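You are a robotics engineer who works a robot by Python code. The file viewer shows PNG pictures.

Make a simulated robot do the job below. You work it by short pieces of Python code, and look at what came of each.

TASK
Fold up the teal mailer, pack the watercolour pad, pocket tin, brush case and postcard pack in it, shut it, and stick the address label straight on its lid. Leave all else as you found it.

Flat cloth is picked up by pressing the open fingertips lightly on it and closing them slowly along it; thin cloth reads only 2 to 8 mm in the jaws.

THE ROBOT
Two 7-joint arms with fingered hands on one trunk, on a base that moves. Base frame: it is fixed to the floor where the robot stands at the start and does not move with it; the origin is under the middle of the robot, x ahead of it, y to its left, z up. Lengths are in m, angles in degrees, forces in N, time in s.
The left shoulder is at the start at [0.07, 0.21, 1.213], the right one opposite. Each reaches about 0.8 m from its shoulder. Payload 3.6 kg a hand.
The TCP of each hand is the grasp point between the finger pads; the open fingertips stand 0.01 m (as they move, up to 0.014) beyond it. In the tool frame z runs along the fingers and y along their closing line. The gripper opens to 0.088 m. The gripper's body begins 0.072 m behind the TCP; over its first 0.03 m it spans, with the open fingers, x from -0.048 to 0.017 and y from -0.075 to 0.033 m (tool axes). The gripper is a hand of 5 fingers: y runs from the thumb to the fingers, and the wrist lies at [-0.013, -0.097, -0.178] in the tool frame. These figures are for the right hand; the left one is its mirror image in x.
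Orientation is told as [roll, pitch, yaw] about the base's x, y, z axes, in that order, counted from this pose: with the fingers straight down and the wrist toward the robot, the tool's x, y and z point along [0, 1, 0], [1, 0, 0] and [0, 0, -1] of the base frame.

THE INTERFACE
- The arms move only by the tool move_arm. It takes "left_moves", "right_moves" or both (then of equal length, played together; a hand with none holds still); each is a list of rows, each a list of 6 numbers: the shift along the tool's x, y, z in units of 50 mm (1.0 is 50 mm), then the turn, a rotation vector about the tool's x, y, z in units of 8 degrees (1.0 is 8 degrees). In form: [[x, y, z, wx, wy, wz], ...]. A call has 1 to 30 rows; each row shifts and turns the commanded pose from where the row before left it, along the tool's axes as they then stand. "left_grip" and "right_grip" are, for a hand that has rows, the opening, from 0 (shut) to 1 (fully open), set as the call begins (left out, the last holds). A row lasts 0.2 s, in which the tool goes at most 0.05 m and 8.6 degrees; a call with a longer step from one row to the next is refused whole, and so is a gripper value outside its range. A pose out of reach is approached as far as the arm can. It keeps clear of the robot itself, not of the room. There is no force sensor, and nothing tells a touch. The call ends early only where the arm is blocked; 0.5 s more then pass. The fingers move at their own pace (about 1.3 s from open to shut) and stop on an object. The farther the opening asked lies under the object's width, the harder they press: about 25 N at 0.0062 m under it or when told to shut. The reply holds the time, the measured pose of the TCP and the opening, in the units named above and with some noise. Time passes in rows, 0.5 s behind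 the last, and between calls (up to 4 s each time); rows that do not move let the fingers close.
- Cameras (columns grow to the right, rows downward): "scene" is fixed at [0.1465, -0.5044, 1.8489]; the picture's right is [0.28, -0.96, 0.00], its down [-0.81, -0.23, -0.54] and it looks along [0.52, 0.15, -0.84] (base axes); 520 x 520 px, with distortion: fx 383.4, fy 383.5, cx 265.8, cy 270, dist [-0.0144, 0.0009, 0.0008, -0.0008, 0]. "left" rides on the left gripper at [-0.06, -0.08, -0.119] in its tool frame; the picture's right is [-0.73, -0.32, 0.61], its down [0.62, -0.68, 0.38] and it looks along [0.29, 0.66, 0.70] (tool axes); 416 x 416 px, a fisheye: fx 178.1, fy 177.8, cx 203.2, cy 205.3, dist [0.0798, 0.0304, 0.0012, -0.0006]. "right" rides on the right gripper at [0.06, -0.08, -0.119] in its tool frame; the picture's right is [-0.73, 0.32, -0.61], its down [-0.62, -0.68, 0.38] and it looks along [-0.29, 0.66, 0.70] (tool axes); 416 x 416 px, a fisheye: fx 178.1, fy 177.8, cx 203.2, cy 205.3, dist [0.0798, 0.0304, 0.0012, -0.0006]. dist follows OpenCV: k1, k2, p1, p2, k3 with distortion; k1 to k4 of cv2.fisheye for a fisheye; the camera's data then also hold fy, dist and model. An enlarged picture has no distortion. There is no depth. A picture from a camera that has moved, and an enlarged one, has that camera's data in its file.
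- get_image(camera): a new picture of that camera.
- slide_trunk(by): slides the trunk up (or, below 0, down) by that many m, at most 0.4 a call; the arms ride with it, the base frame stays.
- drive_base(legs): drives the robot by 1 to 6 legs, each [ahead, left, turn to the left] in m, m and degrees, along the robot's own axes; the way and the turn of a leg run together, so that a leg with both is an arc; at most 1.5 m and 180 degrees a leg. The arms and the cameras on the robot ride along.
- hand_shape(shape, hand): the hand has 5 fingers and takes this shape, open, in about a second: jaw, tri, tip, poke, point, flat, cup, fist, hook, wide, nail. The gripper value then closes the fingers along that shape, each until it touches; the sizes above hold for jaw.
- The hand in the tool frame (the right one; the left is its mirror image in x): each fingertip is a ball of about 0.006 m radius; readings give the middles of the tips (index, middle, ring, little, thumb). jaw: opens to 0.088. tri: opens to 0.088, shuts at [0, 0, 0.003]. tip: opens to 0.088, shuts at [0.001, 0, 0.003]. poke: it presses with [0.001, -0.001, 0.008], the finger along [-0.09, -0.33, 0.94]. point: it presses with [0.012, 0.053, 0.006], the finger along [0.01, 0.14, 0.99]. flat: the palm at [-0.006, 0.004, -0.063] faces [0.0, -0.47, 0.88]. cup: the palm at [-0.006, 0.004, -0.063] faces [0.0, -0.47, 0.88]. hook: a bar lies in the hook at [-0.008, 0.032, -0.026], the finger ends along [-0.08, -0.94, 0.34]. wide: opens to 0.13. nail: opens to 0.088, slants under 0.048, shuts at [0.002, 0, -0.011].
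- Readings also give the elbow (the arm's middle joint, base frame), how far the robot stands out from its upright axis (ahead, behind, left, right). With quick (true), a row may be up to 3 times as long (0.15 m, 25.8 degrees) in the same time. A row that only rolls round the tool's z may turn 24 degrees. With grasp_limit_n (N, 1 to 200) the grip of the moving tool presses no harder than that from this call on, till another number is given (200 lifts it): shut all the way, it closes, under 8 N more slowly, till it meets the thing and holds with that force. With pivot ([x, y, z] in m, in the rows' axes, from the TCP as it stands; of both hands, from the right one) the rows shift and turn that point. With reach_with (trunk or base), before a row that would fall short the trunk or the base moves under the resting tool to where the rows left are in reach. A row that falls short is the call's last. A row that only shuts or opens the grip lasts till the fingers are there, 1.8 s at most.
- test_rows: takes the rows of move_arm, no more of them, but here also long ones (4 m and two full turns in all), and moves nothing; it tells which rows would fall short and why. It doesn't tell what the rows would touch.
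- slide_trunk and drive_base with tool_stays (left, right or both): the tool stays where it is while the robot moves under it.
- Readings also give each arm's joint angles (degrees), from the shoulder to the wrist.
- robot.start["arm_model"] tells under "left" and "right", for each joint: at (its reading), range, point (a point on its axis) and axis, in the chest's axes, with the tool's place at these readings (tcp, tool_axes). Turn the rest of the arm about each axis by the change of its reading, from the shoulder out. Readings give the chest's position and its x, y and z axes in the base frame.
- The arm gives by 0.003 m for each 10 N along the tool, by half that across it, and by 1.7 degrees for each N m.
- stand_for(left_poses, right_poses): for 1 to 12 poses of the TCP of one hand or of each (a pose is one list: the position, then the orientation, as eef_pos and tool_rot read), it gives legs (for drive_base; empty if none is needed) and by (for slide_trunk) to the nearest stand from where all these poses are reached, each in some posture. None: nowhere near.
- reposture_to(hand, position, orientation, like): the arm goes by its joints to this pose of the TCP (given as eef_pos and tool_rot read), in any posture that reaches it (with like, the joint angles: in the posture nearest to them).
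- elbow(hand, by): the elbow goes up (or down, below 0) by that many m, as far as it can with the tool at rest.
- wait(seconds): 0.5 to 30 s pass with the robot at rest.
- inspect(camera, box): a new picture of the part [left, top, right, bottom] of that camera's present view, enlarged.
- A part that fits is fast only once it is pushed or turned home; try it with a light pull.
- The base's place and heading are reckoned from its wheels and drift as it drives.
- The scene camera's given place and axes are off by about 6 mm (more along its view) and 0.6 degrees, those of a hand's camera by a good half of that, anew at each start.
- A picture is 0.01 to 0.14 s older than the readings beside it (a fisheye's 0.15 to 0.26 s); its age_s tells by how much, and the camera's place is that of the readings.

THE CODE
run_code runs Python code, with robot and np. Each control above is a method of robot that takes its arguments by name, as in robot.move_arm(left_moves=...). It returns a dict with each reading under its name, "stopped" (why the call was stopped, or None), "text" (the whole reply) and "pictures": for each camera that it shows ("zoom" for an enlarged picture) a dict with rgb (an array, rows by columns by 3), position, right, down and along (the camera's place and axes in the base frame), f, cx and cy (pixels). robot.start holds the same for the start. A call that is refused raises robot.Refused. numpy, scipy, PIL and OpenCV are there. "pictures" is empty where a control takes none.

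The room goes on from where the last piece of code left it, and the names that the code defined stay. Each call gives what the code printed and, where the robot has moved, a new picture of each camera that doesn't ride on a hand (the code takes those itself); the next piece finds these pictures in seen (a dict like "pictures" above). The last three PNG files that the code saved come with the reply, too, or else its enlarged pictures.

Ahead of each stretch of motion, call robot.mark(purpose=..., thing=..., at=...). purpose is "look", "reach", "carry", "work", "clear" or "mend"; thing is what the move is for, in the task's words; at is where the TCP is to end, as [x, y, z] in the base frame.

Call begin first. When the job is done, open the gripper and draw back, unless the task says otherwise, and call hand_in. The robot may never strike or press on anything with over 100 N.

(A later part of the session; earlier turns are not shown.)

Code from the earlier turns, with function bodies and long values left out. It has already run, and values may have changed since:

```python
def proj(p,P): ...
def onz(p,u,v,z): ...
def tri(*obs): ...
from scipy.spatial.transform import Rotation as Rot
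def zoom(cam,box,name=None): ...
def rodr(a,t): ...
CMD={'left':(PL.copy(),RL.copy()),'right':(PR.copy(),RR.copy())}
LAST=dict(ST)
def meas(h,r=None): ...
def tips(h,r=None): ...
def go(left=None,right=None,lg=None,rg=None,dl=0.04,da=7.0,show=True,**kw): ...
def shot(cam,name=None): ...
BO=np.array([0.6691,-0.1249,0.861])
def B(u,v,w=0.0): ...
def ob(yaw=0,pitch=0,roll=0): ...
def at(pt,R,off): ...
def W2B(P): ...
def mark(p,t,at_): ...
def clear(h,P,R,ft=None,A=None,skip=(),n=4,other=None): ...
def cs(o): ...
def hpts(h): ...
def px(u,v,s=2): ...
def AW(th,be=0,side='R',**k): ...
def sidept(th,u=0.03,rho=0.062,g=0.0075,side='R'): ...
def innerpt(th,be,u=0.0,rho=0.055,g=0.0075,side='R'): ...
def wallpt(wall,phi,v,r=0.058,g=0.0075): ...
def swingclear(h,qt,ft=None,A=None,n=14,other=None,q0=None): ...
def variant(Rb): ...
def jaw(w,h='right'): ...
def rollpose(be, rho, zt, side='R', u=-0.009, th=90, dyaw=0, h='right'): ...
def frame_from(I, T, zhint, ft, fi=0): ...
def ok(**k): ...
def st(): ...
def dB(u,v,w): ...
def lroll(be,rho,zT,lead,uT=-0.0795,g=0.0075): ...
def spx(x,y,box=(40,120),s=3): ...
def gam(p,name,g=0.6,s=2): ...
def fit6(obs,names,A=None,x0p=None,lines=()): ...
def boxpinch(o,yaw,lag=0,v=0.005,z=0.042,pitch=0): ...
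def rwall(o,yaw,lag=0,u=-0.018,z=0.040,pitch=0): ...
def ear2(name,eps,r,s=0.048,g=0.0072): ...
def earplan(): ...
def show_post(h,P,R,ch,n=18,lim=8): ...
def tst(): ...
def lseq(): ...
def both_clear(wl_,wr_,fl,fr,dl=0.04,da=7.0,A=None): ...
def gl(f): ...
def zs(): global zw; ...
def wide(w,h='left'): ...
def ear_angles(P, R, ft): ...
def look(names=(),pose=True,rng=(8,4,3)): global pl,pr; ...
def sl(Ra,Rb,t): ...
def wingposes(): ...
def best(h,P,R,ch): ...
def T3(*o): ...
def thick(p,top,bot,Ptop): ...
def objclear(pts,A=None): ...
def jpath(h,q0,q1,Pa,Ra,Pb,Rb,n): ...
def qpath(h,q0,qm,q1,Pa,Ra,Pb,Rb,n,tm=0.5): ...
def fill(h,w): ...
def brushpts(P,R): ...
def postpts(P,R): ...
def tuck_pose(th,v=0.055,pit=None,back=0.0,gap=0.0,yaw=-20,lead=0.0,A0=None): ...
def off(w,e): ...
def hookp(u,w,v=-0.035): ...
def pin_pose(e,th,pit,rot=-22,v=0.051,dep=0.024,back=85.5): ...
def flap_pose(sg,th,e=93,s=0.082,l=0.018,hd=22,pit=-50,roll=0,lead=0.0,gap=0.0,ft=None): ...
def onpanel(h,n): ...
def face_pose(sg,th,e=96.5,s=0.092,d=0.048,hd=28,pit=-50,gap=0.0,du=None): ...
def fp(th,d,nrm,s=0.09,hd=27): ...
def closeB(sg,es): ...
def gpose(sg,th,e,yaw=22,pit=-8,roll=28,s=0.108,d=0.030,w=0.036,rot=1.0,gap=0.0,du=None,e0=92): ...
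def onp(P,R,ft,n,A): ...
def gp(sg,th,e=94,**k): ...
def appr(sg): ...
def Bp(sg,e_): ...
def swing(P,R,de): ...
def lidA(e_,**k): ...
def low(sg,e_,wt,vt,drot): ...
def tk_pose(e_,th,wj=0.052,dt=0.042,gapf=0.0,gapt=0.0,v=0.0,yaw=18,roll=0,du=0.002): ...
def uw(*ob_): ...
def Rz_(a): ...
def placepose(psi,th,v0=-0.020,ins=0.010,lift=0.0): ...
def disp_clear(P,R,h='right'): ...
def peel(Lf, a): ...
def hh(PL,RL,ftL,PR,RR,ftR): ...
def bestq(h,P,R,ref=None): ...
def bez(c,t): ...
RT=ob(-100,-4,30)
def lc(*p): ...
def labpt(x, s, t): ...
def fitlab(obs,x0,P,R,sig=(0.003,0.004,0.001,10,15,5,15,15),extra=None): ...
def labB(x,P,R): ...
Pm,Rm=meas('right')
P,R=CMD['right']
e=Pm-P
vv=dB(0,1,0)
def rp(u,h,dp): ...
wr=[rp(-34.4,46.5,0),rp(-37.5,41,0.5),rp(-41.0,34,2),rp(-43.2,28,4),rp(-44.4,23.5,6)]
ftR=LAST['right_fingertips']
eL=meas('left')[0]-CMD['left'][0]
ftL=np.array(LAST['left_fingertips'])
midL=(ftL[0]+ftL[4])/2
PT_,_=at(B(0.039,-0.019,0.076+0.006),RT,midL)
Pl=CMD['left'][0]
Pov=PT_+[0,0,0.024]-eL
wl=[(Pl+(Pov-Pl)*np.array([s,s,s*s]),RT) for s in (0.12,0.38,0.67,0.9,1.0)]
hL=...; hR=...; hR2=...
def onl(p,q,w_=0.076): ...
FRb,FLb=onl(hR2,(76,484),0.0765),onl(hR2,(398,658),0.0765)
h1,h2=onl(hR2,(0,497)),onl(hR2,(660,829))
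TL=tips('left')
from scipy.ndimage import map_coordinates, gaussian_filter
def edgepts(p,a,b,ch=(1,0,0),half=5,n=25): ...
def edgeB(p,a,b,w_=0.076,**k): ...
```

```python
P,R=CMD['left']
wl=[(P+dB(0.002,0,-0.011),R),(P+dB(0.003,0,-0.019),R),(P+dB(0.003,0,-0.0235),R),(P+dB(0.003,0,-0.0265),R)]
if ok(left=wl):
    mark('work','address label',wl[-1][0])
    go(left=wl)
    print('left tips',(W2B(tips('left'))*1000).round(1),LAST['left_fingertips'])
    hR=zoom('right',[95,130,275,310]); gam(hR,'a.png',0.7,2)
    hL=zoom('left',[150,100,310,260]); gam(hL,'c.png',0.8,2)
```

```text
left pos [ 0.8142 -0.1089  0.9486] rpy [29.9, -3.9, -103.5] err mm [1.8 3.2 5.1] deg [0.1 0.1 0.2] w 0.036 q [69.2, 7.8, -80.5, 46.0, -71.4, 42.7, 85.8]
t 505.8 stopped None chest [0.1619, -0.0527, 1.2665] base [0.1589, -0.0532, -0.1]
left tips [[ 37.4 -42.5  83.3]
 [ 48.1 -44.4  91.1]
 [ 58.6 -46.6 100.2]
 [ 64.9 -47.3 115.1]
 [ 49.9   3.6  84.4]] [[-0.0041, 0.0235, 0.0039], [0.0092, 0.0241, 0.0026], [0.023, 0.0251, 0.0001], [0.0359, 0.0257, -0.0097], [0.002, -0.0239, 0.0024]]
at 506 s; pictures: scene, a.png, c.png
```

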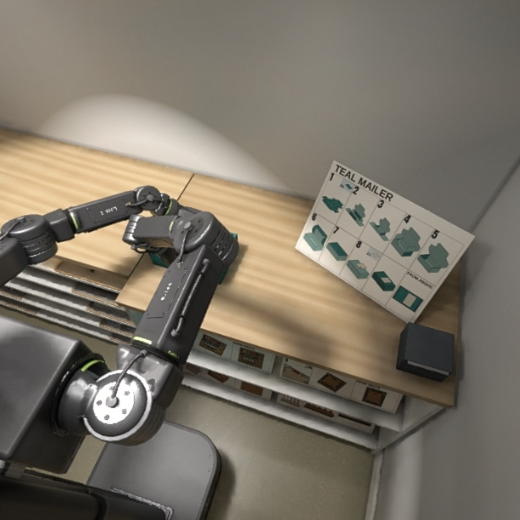

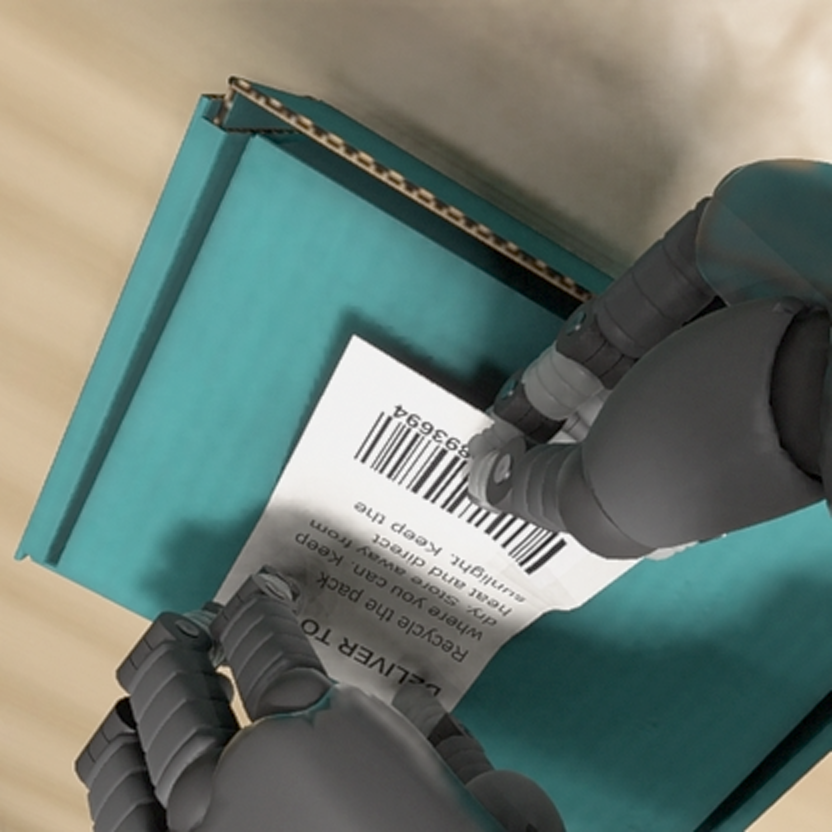

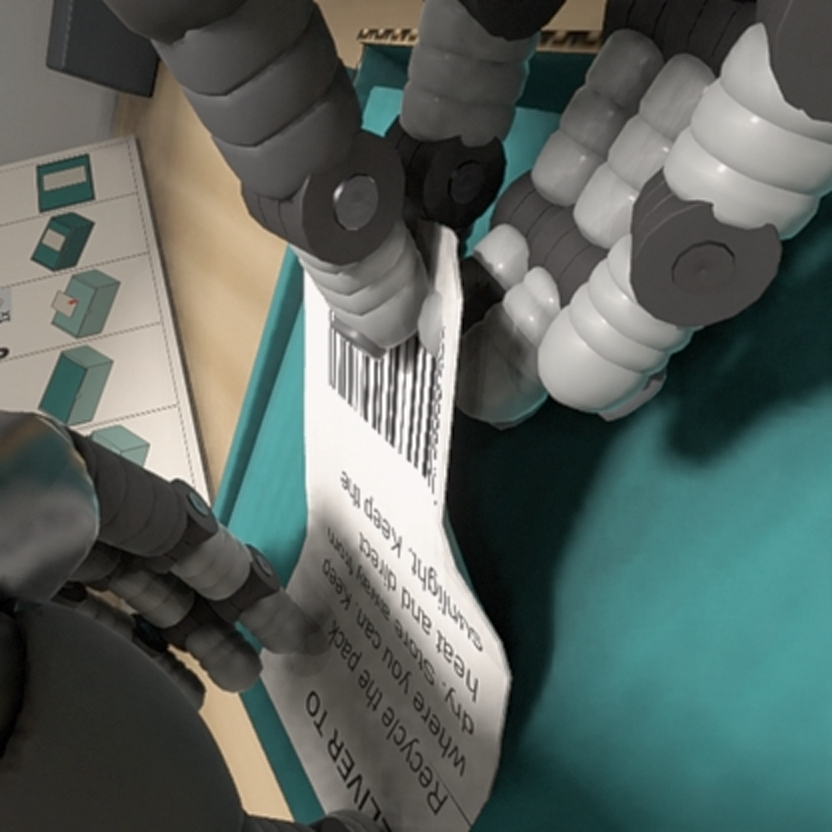

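```python
P,R=CMD['right']
w1=[(P+dB(0,0,0.003),R),(P+dB(-0.001,0,0.006),R)]
Pend=np.array([0.585,-0.37,1.03]); Rend=Rz_(-10)@R
c_=[P+dB(-0.030,0,0.009),P+dB(-0.10,-0.005,0.02),Pend+[0.0,0.12,-0.015],Pend]
w2=[(P+dB(-0.008,0,0.0065),R),(P+dB(-0.018,0,0.0075),R),(c_[0],R)]
for t in np.linspace(0,1,11)[1:]:
    s=0.5*t+0.5*(3*t*t-2*t**3)
    w2.append((bez(c_,s),Rz_(-10*s)@R))
ftO=jaw(0.011); e=meas('right')[0]-P
print([cs(clear('right',p+e,r_,ftO,n=1)) for p,r_ in w1+w2[:6]])
print(min(hh(*meas('left'),LAST['left_fingertips'],p+e,r_,ftO) for p,r_ in w1+w2))
if ok(right=w1+w2):
    mark('clear','address label',Pend)
    go(right=w1,rg=0.011/0.088)
    print(LAST['right_fingertips'])
    if LAST['right_width']>0.006:
        go(right=w2,dl=0.048)
    zB=zoom('scene',[143,198,243,298]); gam(zB,'a.png',0.8,2)
    hL=zoom('left',[170,110,350,290]); gam(hL,'c.png',0.8,2)
    pr=shot('right'); gam(pr,'b.png',0.8,2)
```

```text
['lid/ring4:-6', 'lid/ring4:-3', 'lid/ring4:-3', 'tuck/ring5:0', 'lid/ring6:6', 'front/ring6:16', 'front/ring6:27', 'front/ring6:44']
(np.float64(0.03047278140425049), 'palm', 'th2')
right pos [ 0.7289 -0.1034  0.9665] rpy [14.6, 60.0, 177.1] err mm [-2.4 -0.5  3.4] deg [ 0.3 -0.   0.4] w 0.0059 q [96.8, 6.3, -124.0, 86.0, -105.5, 67.1, 100.8]
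t 506.7 stopped None chest [0.162, -0.053, 1.2664] base [0.1589, -0.0532, -0.1]
[[0.0034, 0.0103, 0.0044], [-0.0094, 0.0112, 0.004], [-0.0235, 0.0071, 0.0008], [-0.036, 0.0076, -0.0101], [-0.0012, -0.0107, 0.0028]]
at 507 s; pictures: scene, a.png, c.png, b.png
```

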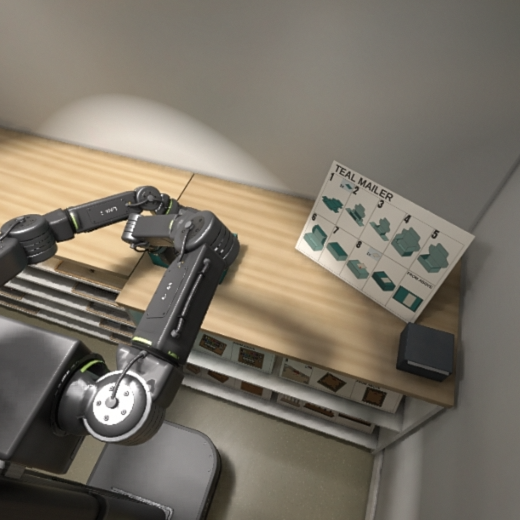

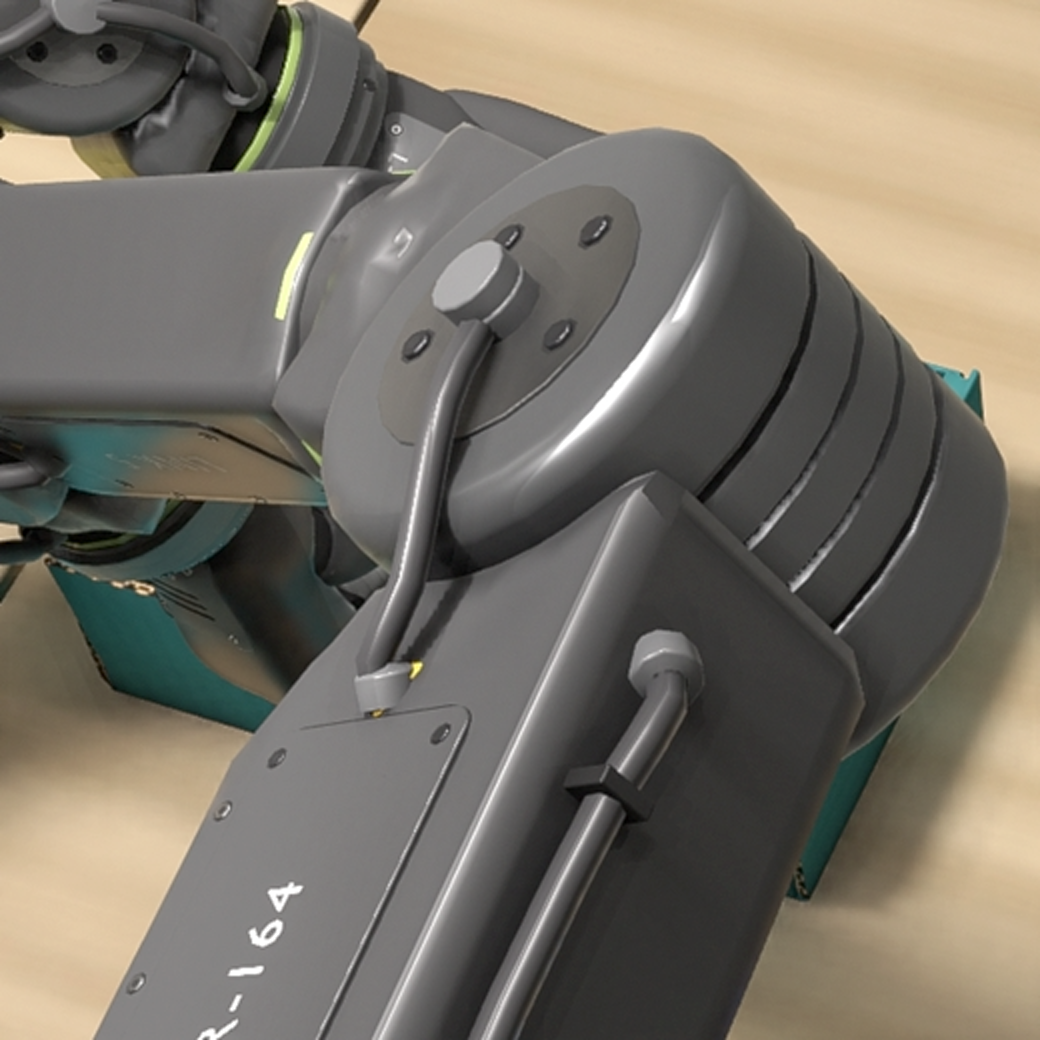

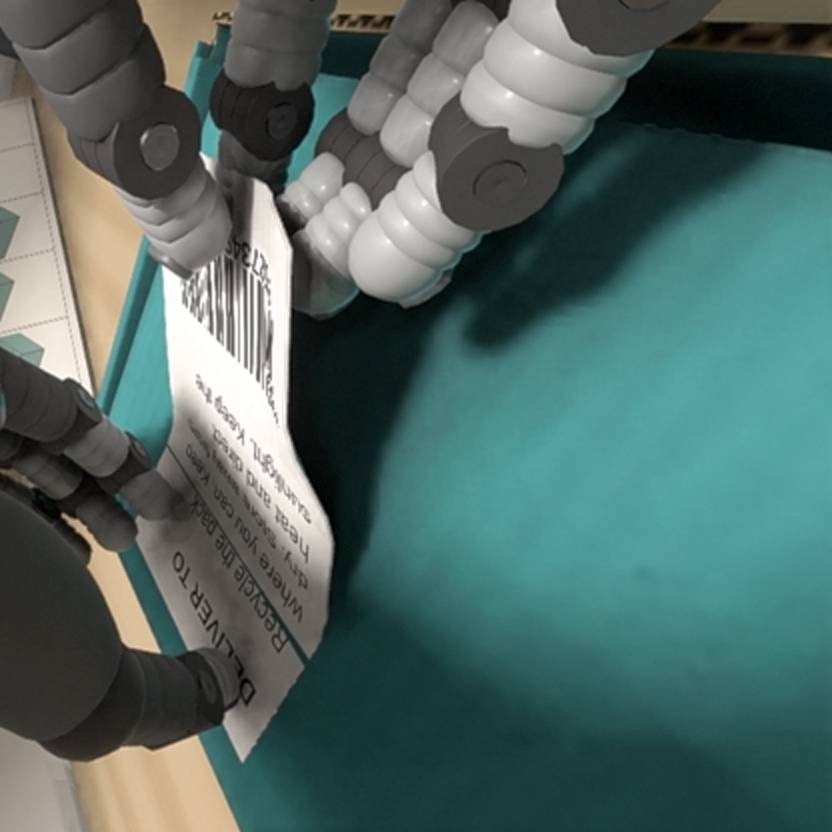

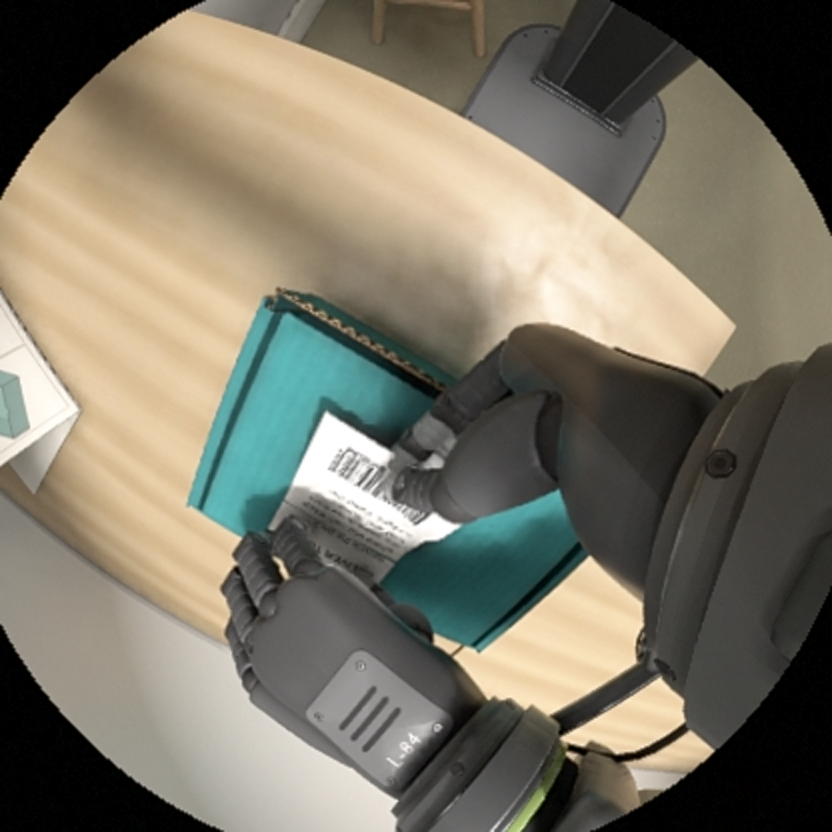

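```python
ftO=LAST['right_fingertips']; e=meas('right')[0]-CMD['right'][0]
print([cs(clear('right',p+e,r_,ftO,n=1)) for p,r_ in w2[:5]])
if ok(right=w2):
    mark('clear','address label',Pend)
    go(right=w2,dl=0.048)
    zB=zoom('scene',[143,198,243,298]); gam(zB,'a.png',0.8,2)
    hL=zoom('left',[170,110,350,290]); gam(hL,'c.png',0.8,2)
    pr=shot('right'); gam(pr,'b.png',0.8,2)
```

```text
['lid/mid4:1', 'tuck/mid5:2', 'lid/mid6:6', 'lid/mid6:16', 'front/mid6:27']
right pos [ 0.5823 -0.3707  1.0324] rpy [14.1, 59.9, 166.7] err mm [-2.7 -0.7  2.4] deg [ 0.5 -0.   0.4] w 0.0108 q [123.5, 59.9, -144.0, 135.7, -120.2, 72.4, 103.0]
t 510.6 stopped None chest [0.1608, -0.054, 1.2682] base [0.1589, -0.0532, -0.1]
at 511 s; pictures: scene, a.png, c.png, b.png
```

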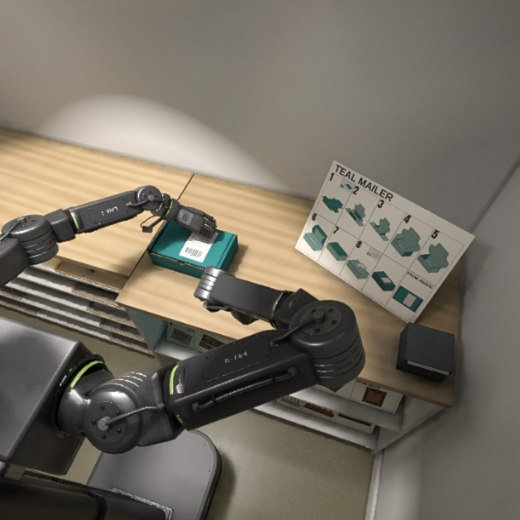

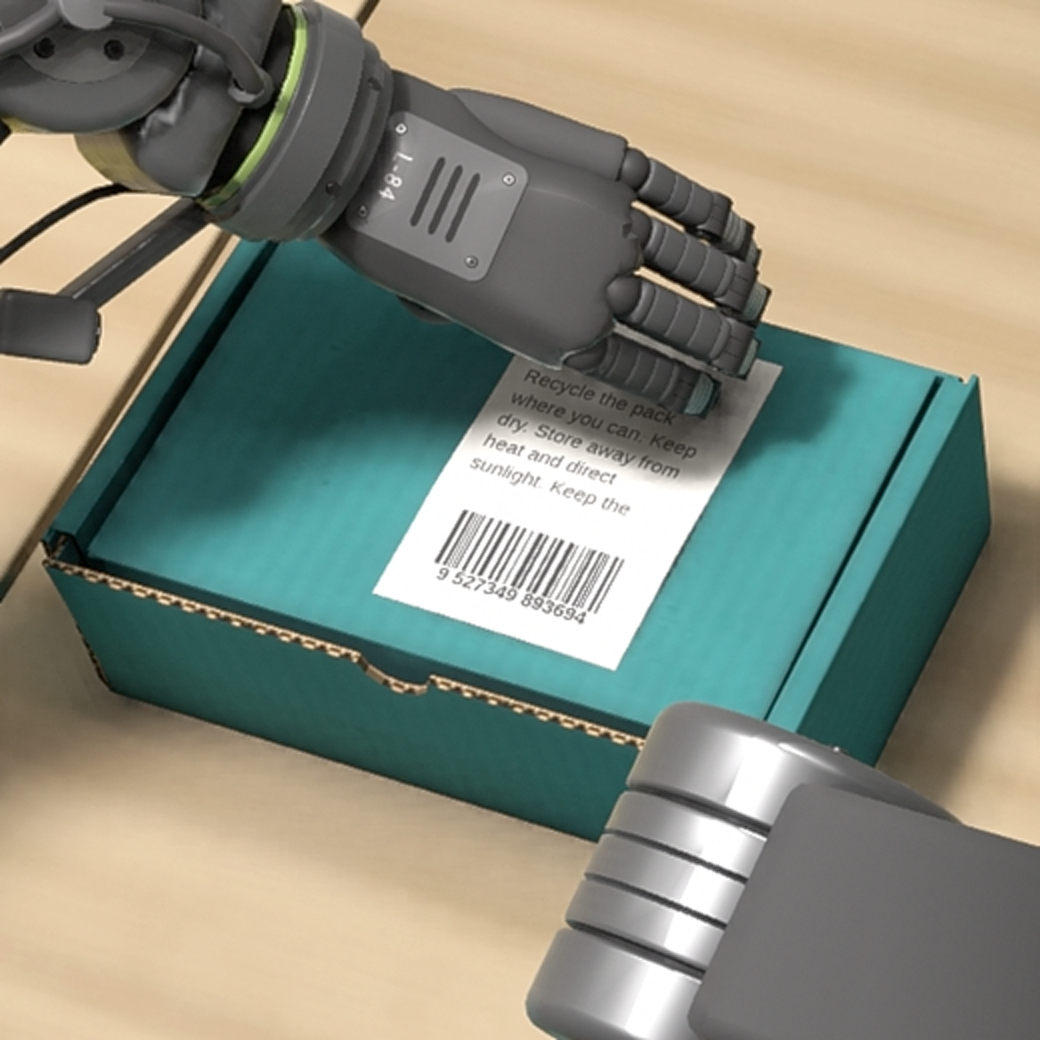

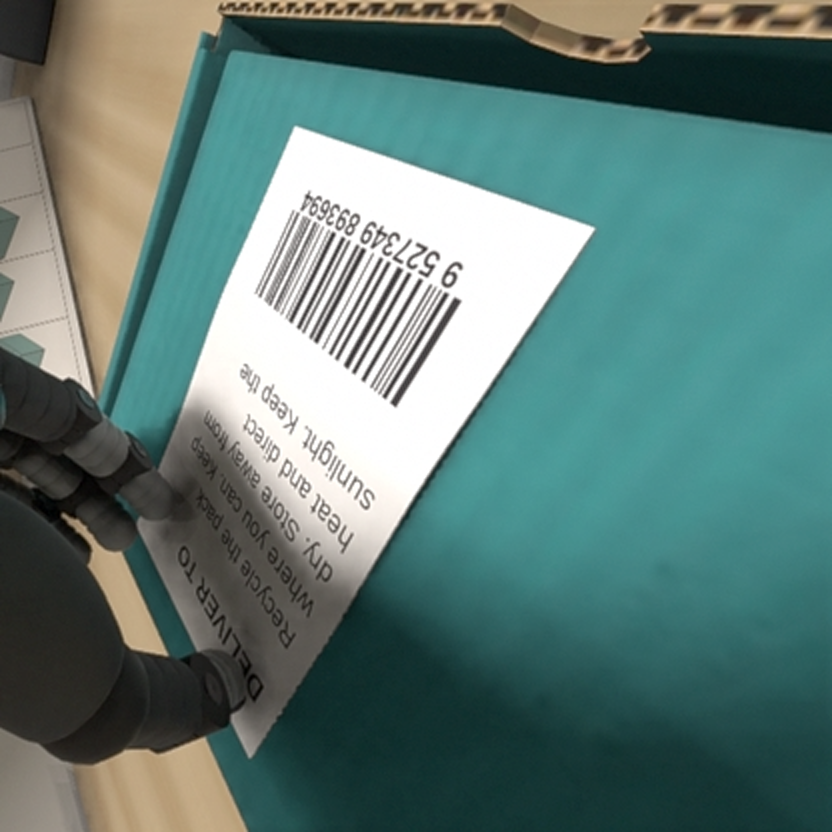

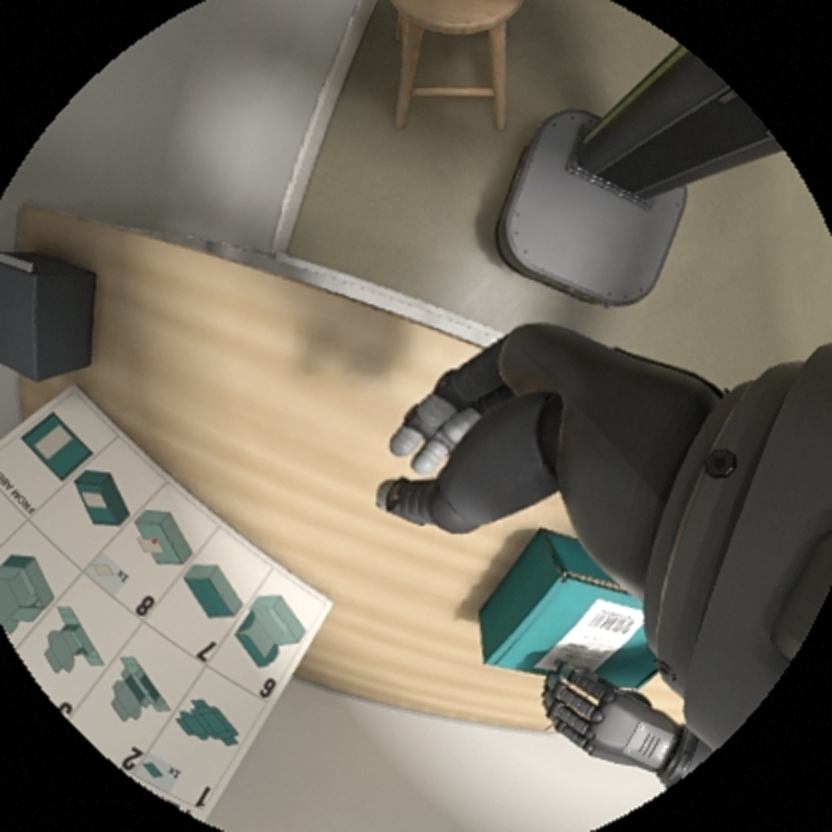

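```python
print('near edge',edgeB(zB,(385,596),(604,667),0.0745))
print('right edge',edgeB(zB,(620,660),(778,375),0.0755))
print('left edge',edgeB(zB,(378,584),(505,366),0.0752))
print('lid front',edgeB(zB,(120,562),(620,712),0.073,ch=(0,1,0),half=3))
print('hinge',edgeB(zB,(800,333),(925,367)))
for n,q,w_ in (('NL',(373,592),0.074),('NR',(614,670),0.074),('FR',(783,366),0.0765),('lidFL',(88,554),0.073),('lidBR',(934,376),0.076)): print(n,onl(zB,q,w_).round(1))
print('left cam near',edgeB(hL,(305,130),(585,226),0.0745),'left',edgeB(hL,(585,245),(360,590),0.075),'lid front',edgeB(hL,(260,56),(800,127),0.073,ch=(0,1,0),half=3))
```

```text
near edge (array([-58.9, -22.2]), np.float64(-0.47), np.float64(0.11), np.float64(68.6))
right edge (array([ -2.8, -59.5]), np.float64(0.15), np.float64(0.2), np.float64(108.7))
left edge (array([-14.5,  16.8]), np.float64(0.3), np.float64(0.27), np.float64(83.7))
lid front (array([-72.8,   7.2]), np.float64(0.58), np.float64(0.06), np.float64(149.2))
hinge (array([ 69.6, -78.9]), np.float64(0.72), np.float64(0.07), np.float64(39.8))
NL [-58.2  16.3  74. ]
NR [-59.1 -59.2  74. ]
FR [ 55.3 -59.7  76.5]
lidFL [-73.8  99.2  73. ]
lidBR [  67.5 -102.6   76. ]
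left cam near (array([-52.1,  -7.2]), np.float64(-0.61), np.float64(0.01), np.float64(68.6)) left (array([-23.5,  22. ]), np.float64(-2.56), np.float64(0.19), np.float64(58.0)) lid front (array([-65.2,  -7.5]), np.float64(0.38), np.float64(0.03), np.float64(115.2))
at 511 s; pictures: none, as the robot has not moved
```

```python
print('by left cam: idx',onl(hL,(160,497),0.0825).round(1),'thumb',onl(hL,(225,680),0.0825).round(1),'FL',onl(hL,(250,757),0.0765).round(1),'NL',onl(hL,(596,229),0.074).round(1),'NR',onl(hL,(296,126),0.074).round(1))
print('by scene: idx',onl(zB,(700,402),0.0825).round(1))
print((W2B(tips('left'))*1000).round(1)[[0,4]]); print((np.array(proj(zB,tips('left')))*2).round(), (np.array(proj(hL,tips('left')))*2).round())
print(CMD['left'][0],meas('left')[0])
```

```text
by left cam: idx [ 37.3 -38.1  82.5] thumb [48.  10.5 82.5] FL [60.3 20.7 76.5] NL [-51.6  22.9  74. ] NR [-52.5 -51.6  74. ]
by scene: idx [ 30.4 -45.3  82.5]
[[ 37.1 -44.1  84.2]
 [ 47.5   3.7  85.1]]
[[705. 380.]
 [723. 338.]
 [742. 293.]
 [748. 244.]
 [571. 308.]] [[146. 482.]
 [107. 508.]
 [ 64. 533.]
 [  6. 548.]
 [202. 653.]]
[ 0.8124 -0.1121  0.9435] [ 0.8138 -0.1105  0.9496]
at 511 s; pictures: none, as the robot has not moved
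```

```python
def hop(Pa,Pb,R,n_hold=2):
    D=Pb-Pa; up=np.array([0,0,1.])
    return [(Pa+0.011*up,R),(Pa+0.45*D+0.014*up,R),(Pa+0.95*D+0.013*up,R),(Pb+0.006*up,R),(Pb+0.002*up,R)]+[(Pb,R)]*n_hold
Pt0,R=CMD['left']; Pt0=Pt0.copy()
Pm_=Pt0+dB(-0.038,-0.0005,-0.0002); Pn_=Pt0+dB(-0.075,-0.0005,-0.0010)
wl=hop(Pt0,Pm_,R)+hop(Pm_,Pn_,R)
print(min(hh(p,r_,LAST['left_fingertips'],*meas('right'),LAST['right_fingertips']) for p,r_ in wl))
if ok(left=wl):
    mark('work','address label',Pn_)
    go(left=wl)
    print('left tips',(W2B(tips('left'))*1000).round(1)[[0,4]])
    zB=zoom('scene',[143,198,243,298]); gam(zB,'a.png',0.8,2)
    hL=zoom('left',[170,130,350,310]); gam(hL,'c.png',0.8,2)
```

```text
(np.float64(0.2254106148582524), 'idx1', 'lit6')
left pos [ 0.7373 -0.1064  0.9457] rpy [29.9, -3.8, -103.6] err mm [-0.2  1.3  3.2] deg [0.2 0.  0.1] w 0.0355 q [70.5, 21.4, -91.2, 76.9, -84.9, 31.1, 111.3]
t 514.0 stopped None chest [0.1612, -0.0533, 1.2682] base [0.1589, -0.0532, -0.1]
left tips [[-39.6 -45.1  80.3]
 [-27.7   2.4  81.5]]
at 514 s; pictures: scene, a.png, c.png
```

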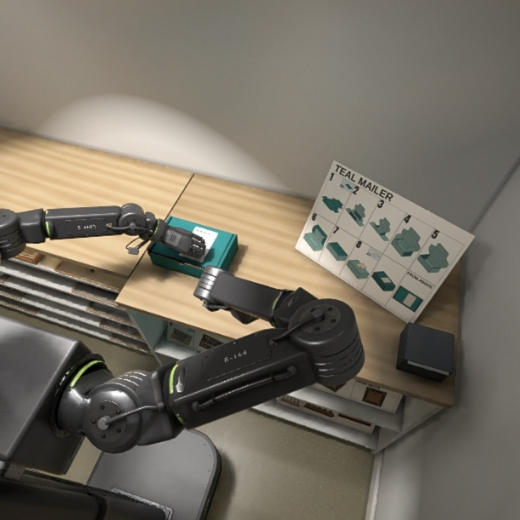

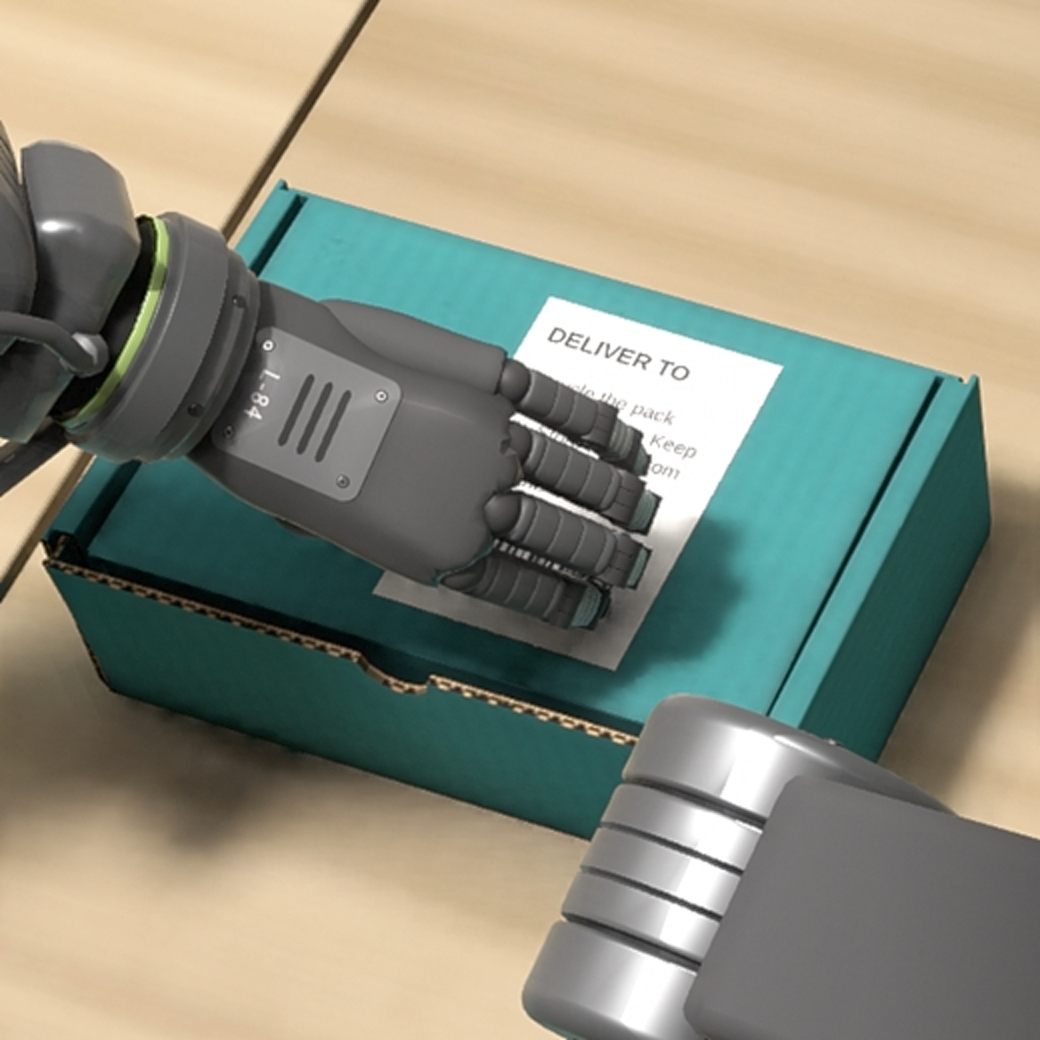

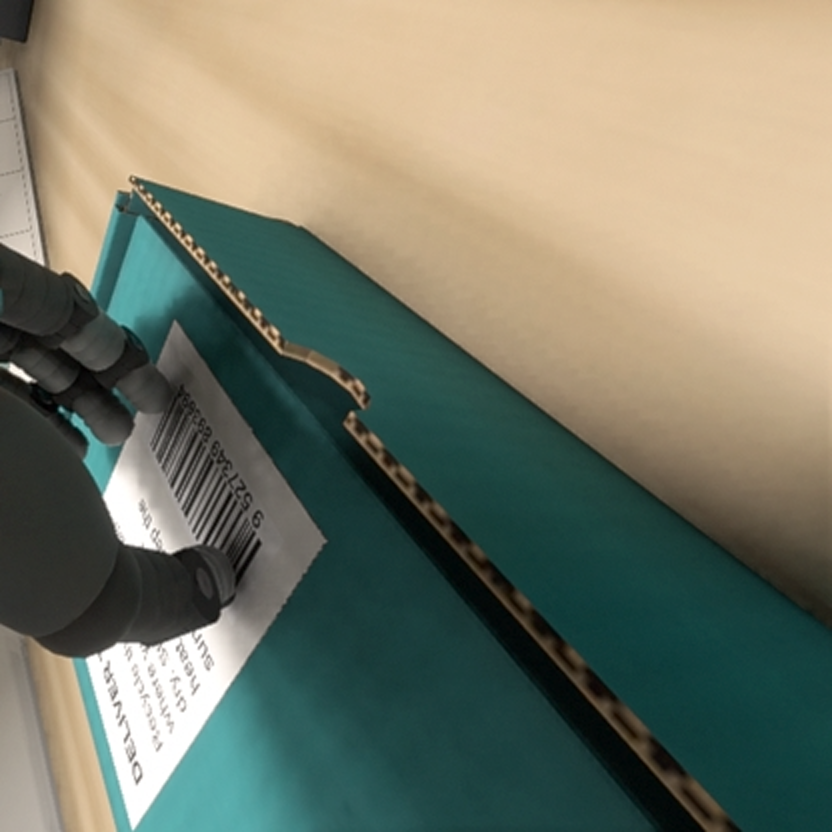

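```python
print(LAST['left_fingertips'])
ftS=wide(0.004,'left'); rel=ftS@R.T; print((rel*1000).round(1))
ftN=np.array(LAST['left_fingertips']); relN=wide(0.036,'left')@R.T
dz=relN[[0,4],2].min()-rel[:,2].min()
cen=(rel[0]+rel[4])/2-(relN[0]+relN[4])/2; print(dz,cen)
sh=np.array([-cen[0],-cen[1],dz])+dB(0,-0.001,0)
Pn2=Pn_+[0,0,-0.0014]
S1=Pn2+sh; S2=Pm_+sh+[0,0,-0.0005]; S3=Pt0+sh+[0,0,0.0005]
w0=[(Pn2,R),(Pn2,R),(Pn2+[0,0,0.012],R)]
w1=[(S1+[0,0,0.014],R),(S1+[0,0,0.012],R),(S1+[0,0,0.009],R),(S1+[0,0,0.006],R),(S1+[0,0,0.002],R),(S1,R),(S1,R)]+hop(S1,S2,R)+hop(S2,S3,R)
if ok(left=w0+w1):
    mark('work','address label',S3)
    go(left=w0,show=False)
    go(left=w1,lg=0.004/0.13)
    print('left tips',(W2B(tips('left'))*1000).round(1))
    zB=zoom('scene',[143,198,243,298]); gam(zB,'a.png',0.8,2)
    hL=zoom('left',[170,110,350,290]); gam(hL,'c.png',0.8,2)
```

```text
[[-0.0041, 0.0235, 0.0039], [0.0092, 0.0241, 0.0026], [0.023, 0.0251, 0.0001], [0.0359, 0.0257, -0.0097], [0.0012, -0.0251, 0.0019]]
[[ -4.7  -7.4  -4.5]
 [  7.2  -9.8   2.5]
 [ 17.6 -11.7  12. ]
 [ 23.4 -13.9  27.5]
 [  3.5   8.2  -3.1]]
0.0008912252874435185 [ 0.0003 -0.0001 -0.0005]
left pos [ 0.8132 -0.113   0.9516] rpy [29.9, -4.0, -103.6] err mm [ 1.1 -0.   6.7] deg [0.  0.1 0.1] w 0.0052 q [69.0, 7.3, -80.1, 45.2, -70.9, 42.9, 85.1]
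t 519.7 stopped None chest [0.1616, -0.0546, 1.2678] base [0.1589, -0.0532, -0.1]
left tips [[ 37.4 -30.7  86.4]
 [ 50.7 -32.5  92.2]
 [ 60.4 -34.1 101.7]
 [ 66.9 -35.5 116.8]
 [ 44.9 -15.5  87.3]]
at 520 s; pictures: scene, a.png, c.png
```

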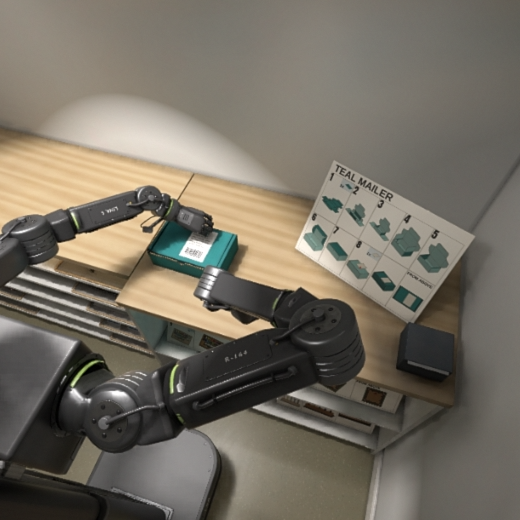

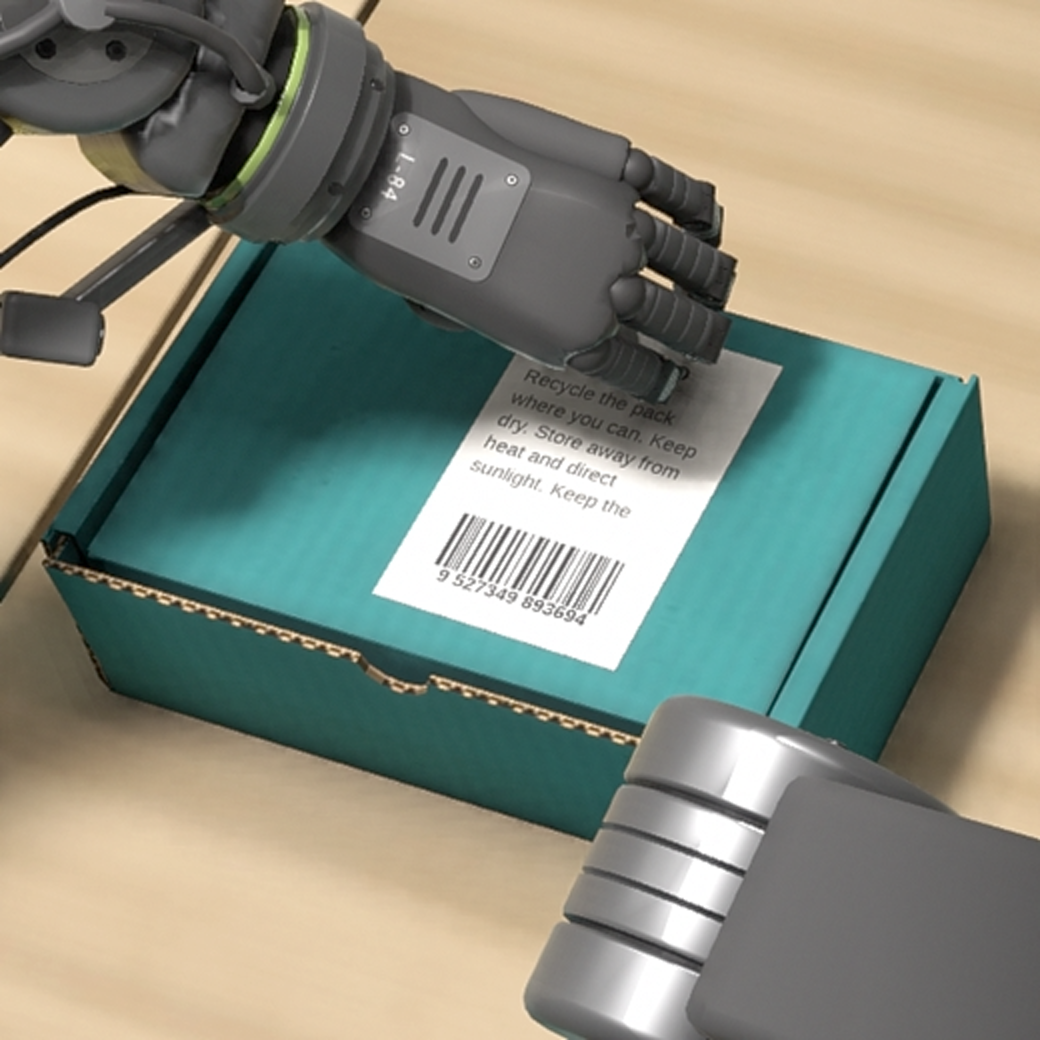

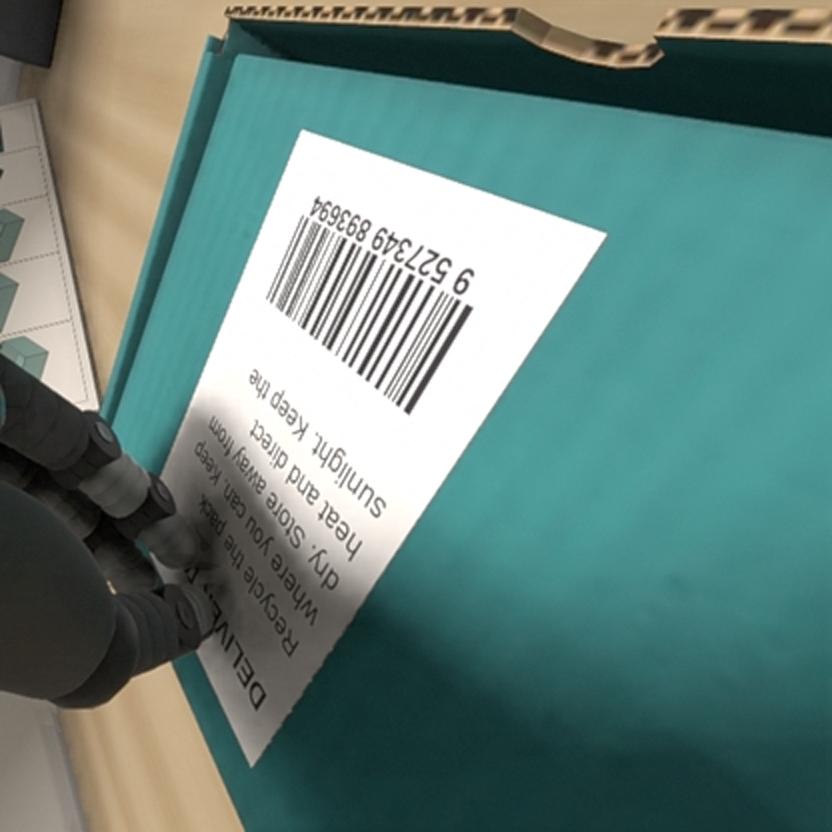

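```python
P,R=CMD['left']; Pe=np.array([0.69,0.17,1.06]); Re=ob(-70,-15,15)
c_=[P+[0,0,0.014],P+[0,0.01,0.08],Pe+[0.04,-0.08,0],Pe]
rv=Rot.from_matrix(R.T@Re).as_rotvec()
wl=[(c_[0],R)]; Pr,Rr=CMD['right']; wr=[(Pr,Rr)]
for t in np.linspace(0,1,11)[1:]:
    s=0.5*t+0.5*(3*t*t-2*t**3)
    wl.append((bez(c_,s),R@Rot.from_rotvec(rv*s*s).as_matrix()))
    wr.append((Pr+np.array([-0.005,-0.09,0.01])*s,Rz_(-8*s)@Rr))
print([cs(clear('left',p,r_,wide(0.088,'left'),n=1)) for p,r_ in wl[:5]])
if ok(left=wl,right=wr):
    mark('clear','address label',Pe)
    go(left=wl[:2],show=False)
    go(left=wl[2:],right=wr[2:],lg=0.75,rg=1.0,dl=0.048)
    zB=zoom('scene',[143,198,243,298]); gam(zB,'a.png',0.8,2)
    zC=zoom('scene',[172,220,228,276]); gam(zC,'b.png',1.3,2)
    pl=shot('left'); gam(pl,'c.png',0.8,2)
```

```text
['lid/th4:8', 'lid/th4:20', 'lid/th4:36', 'lid/th4:51', 'lid/th4:66']
left pos [0.6928 0.1747 1.0608] rpy [14.9, -15.1, -73.9] err mm [2.8 4.7 0.8] deg [-0.1  0.1 -0.2] w 0.0953 q [72.6, 69.5, -80.0, 102.7, -63.2, 39.1, 118.4]
right pos [ 0.5765 -0.4613  1.0432] rpy [14.9, 59.8, 159.2] err mm [-3.5 -1.3  3.2] deg [0.2 0.1 0.2] w 0.0827 q [121.9, 81.1, -136.2, 130.7, -120.9, 80.5, 85.5]
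t 524.9 stopped None chest [0.1613, -0.0525, 1.2688] base [0.1589, -0.0532, -0.1]
at 525 s; pictures: scene, a.png, b.png, c.png
```

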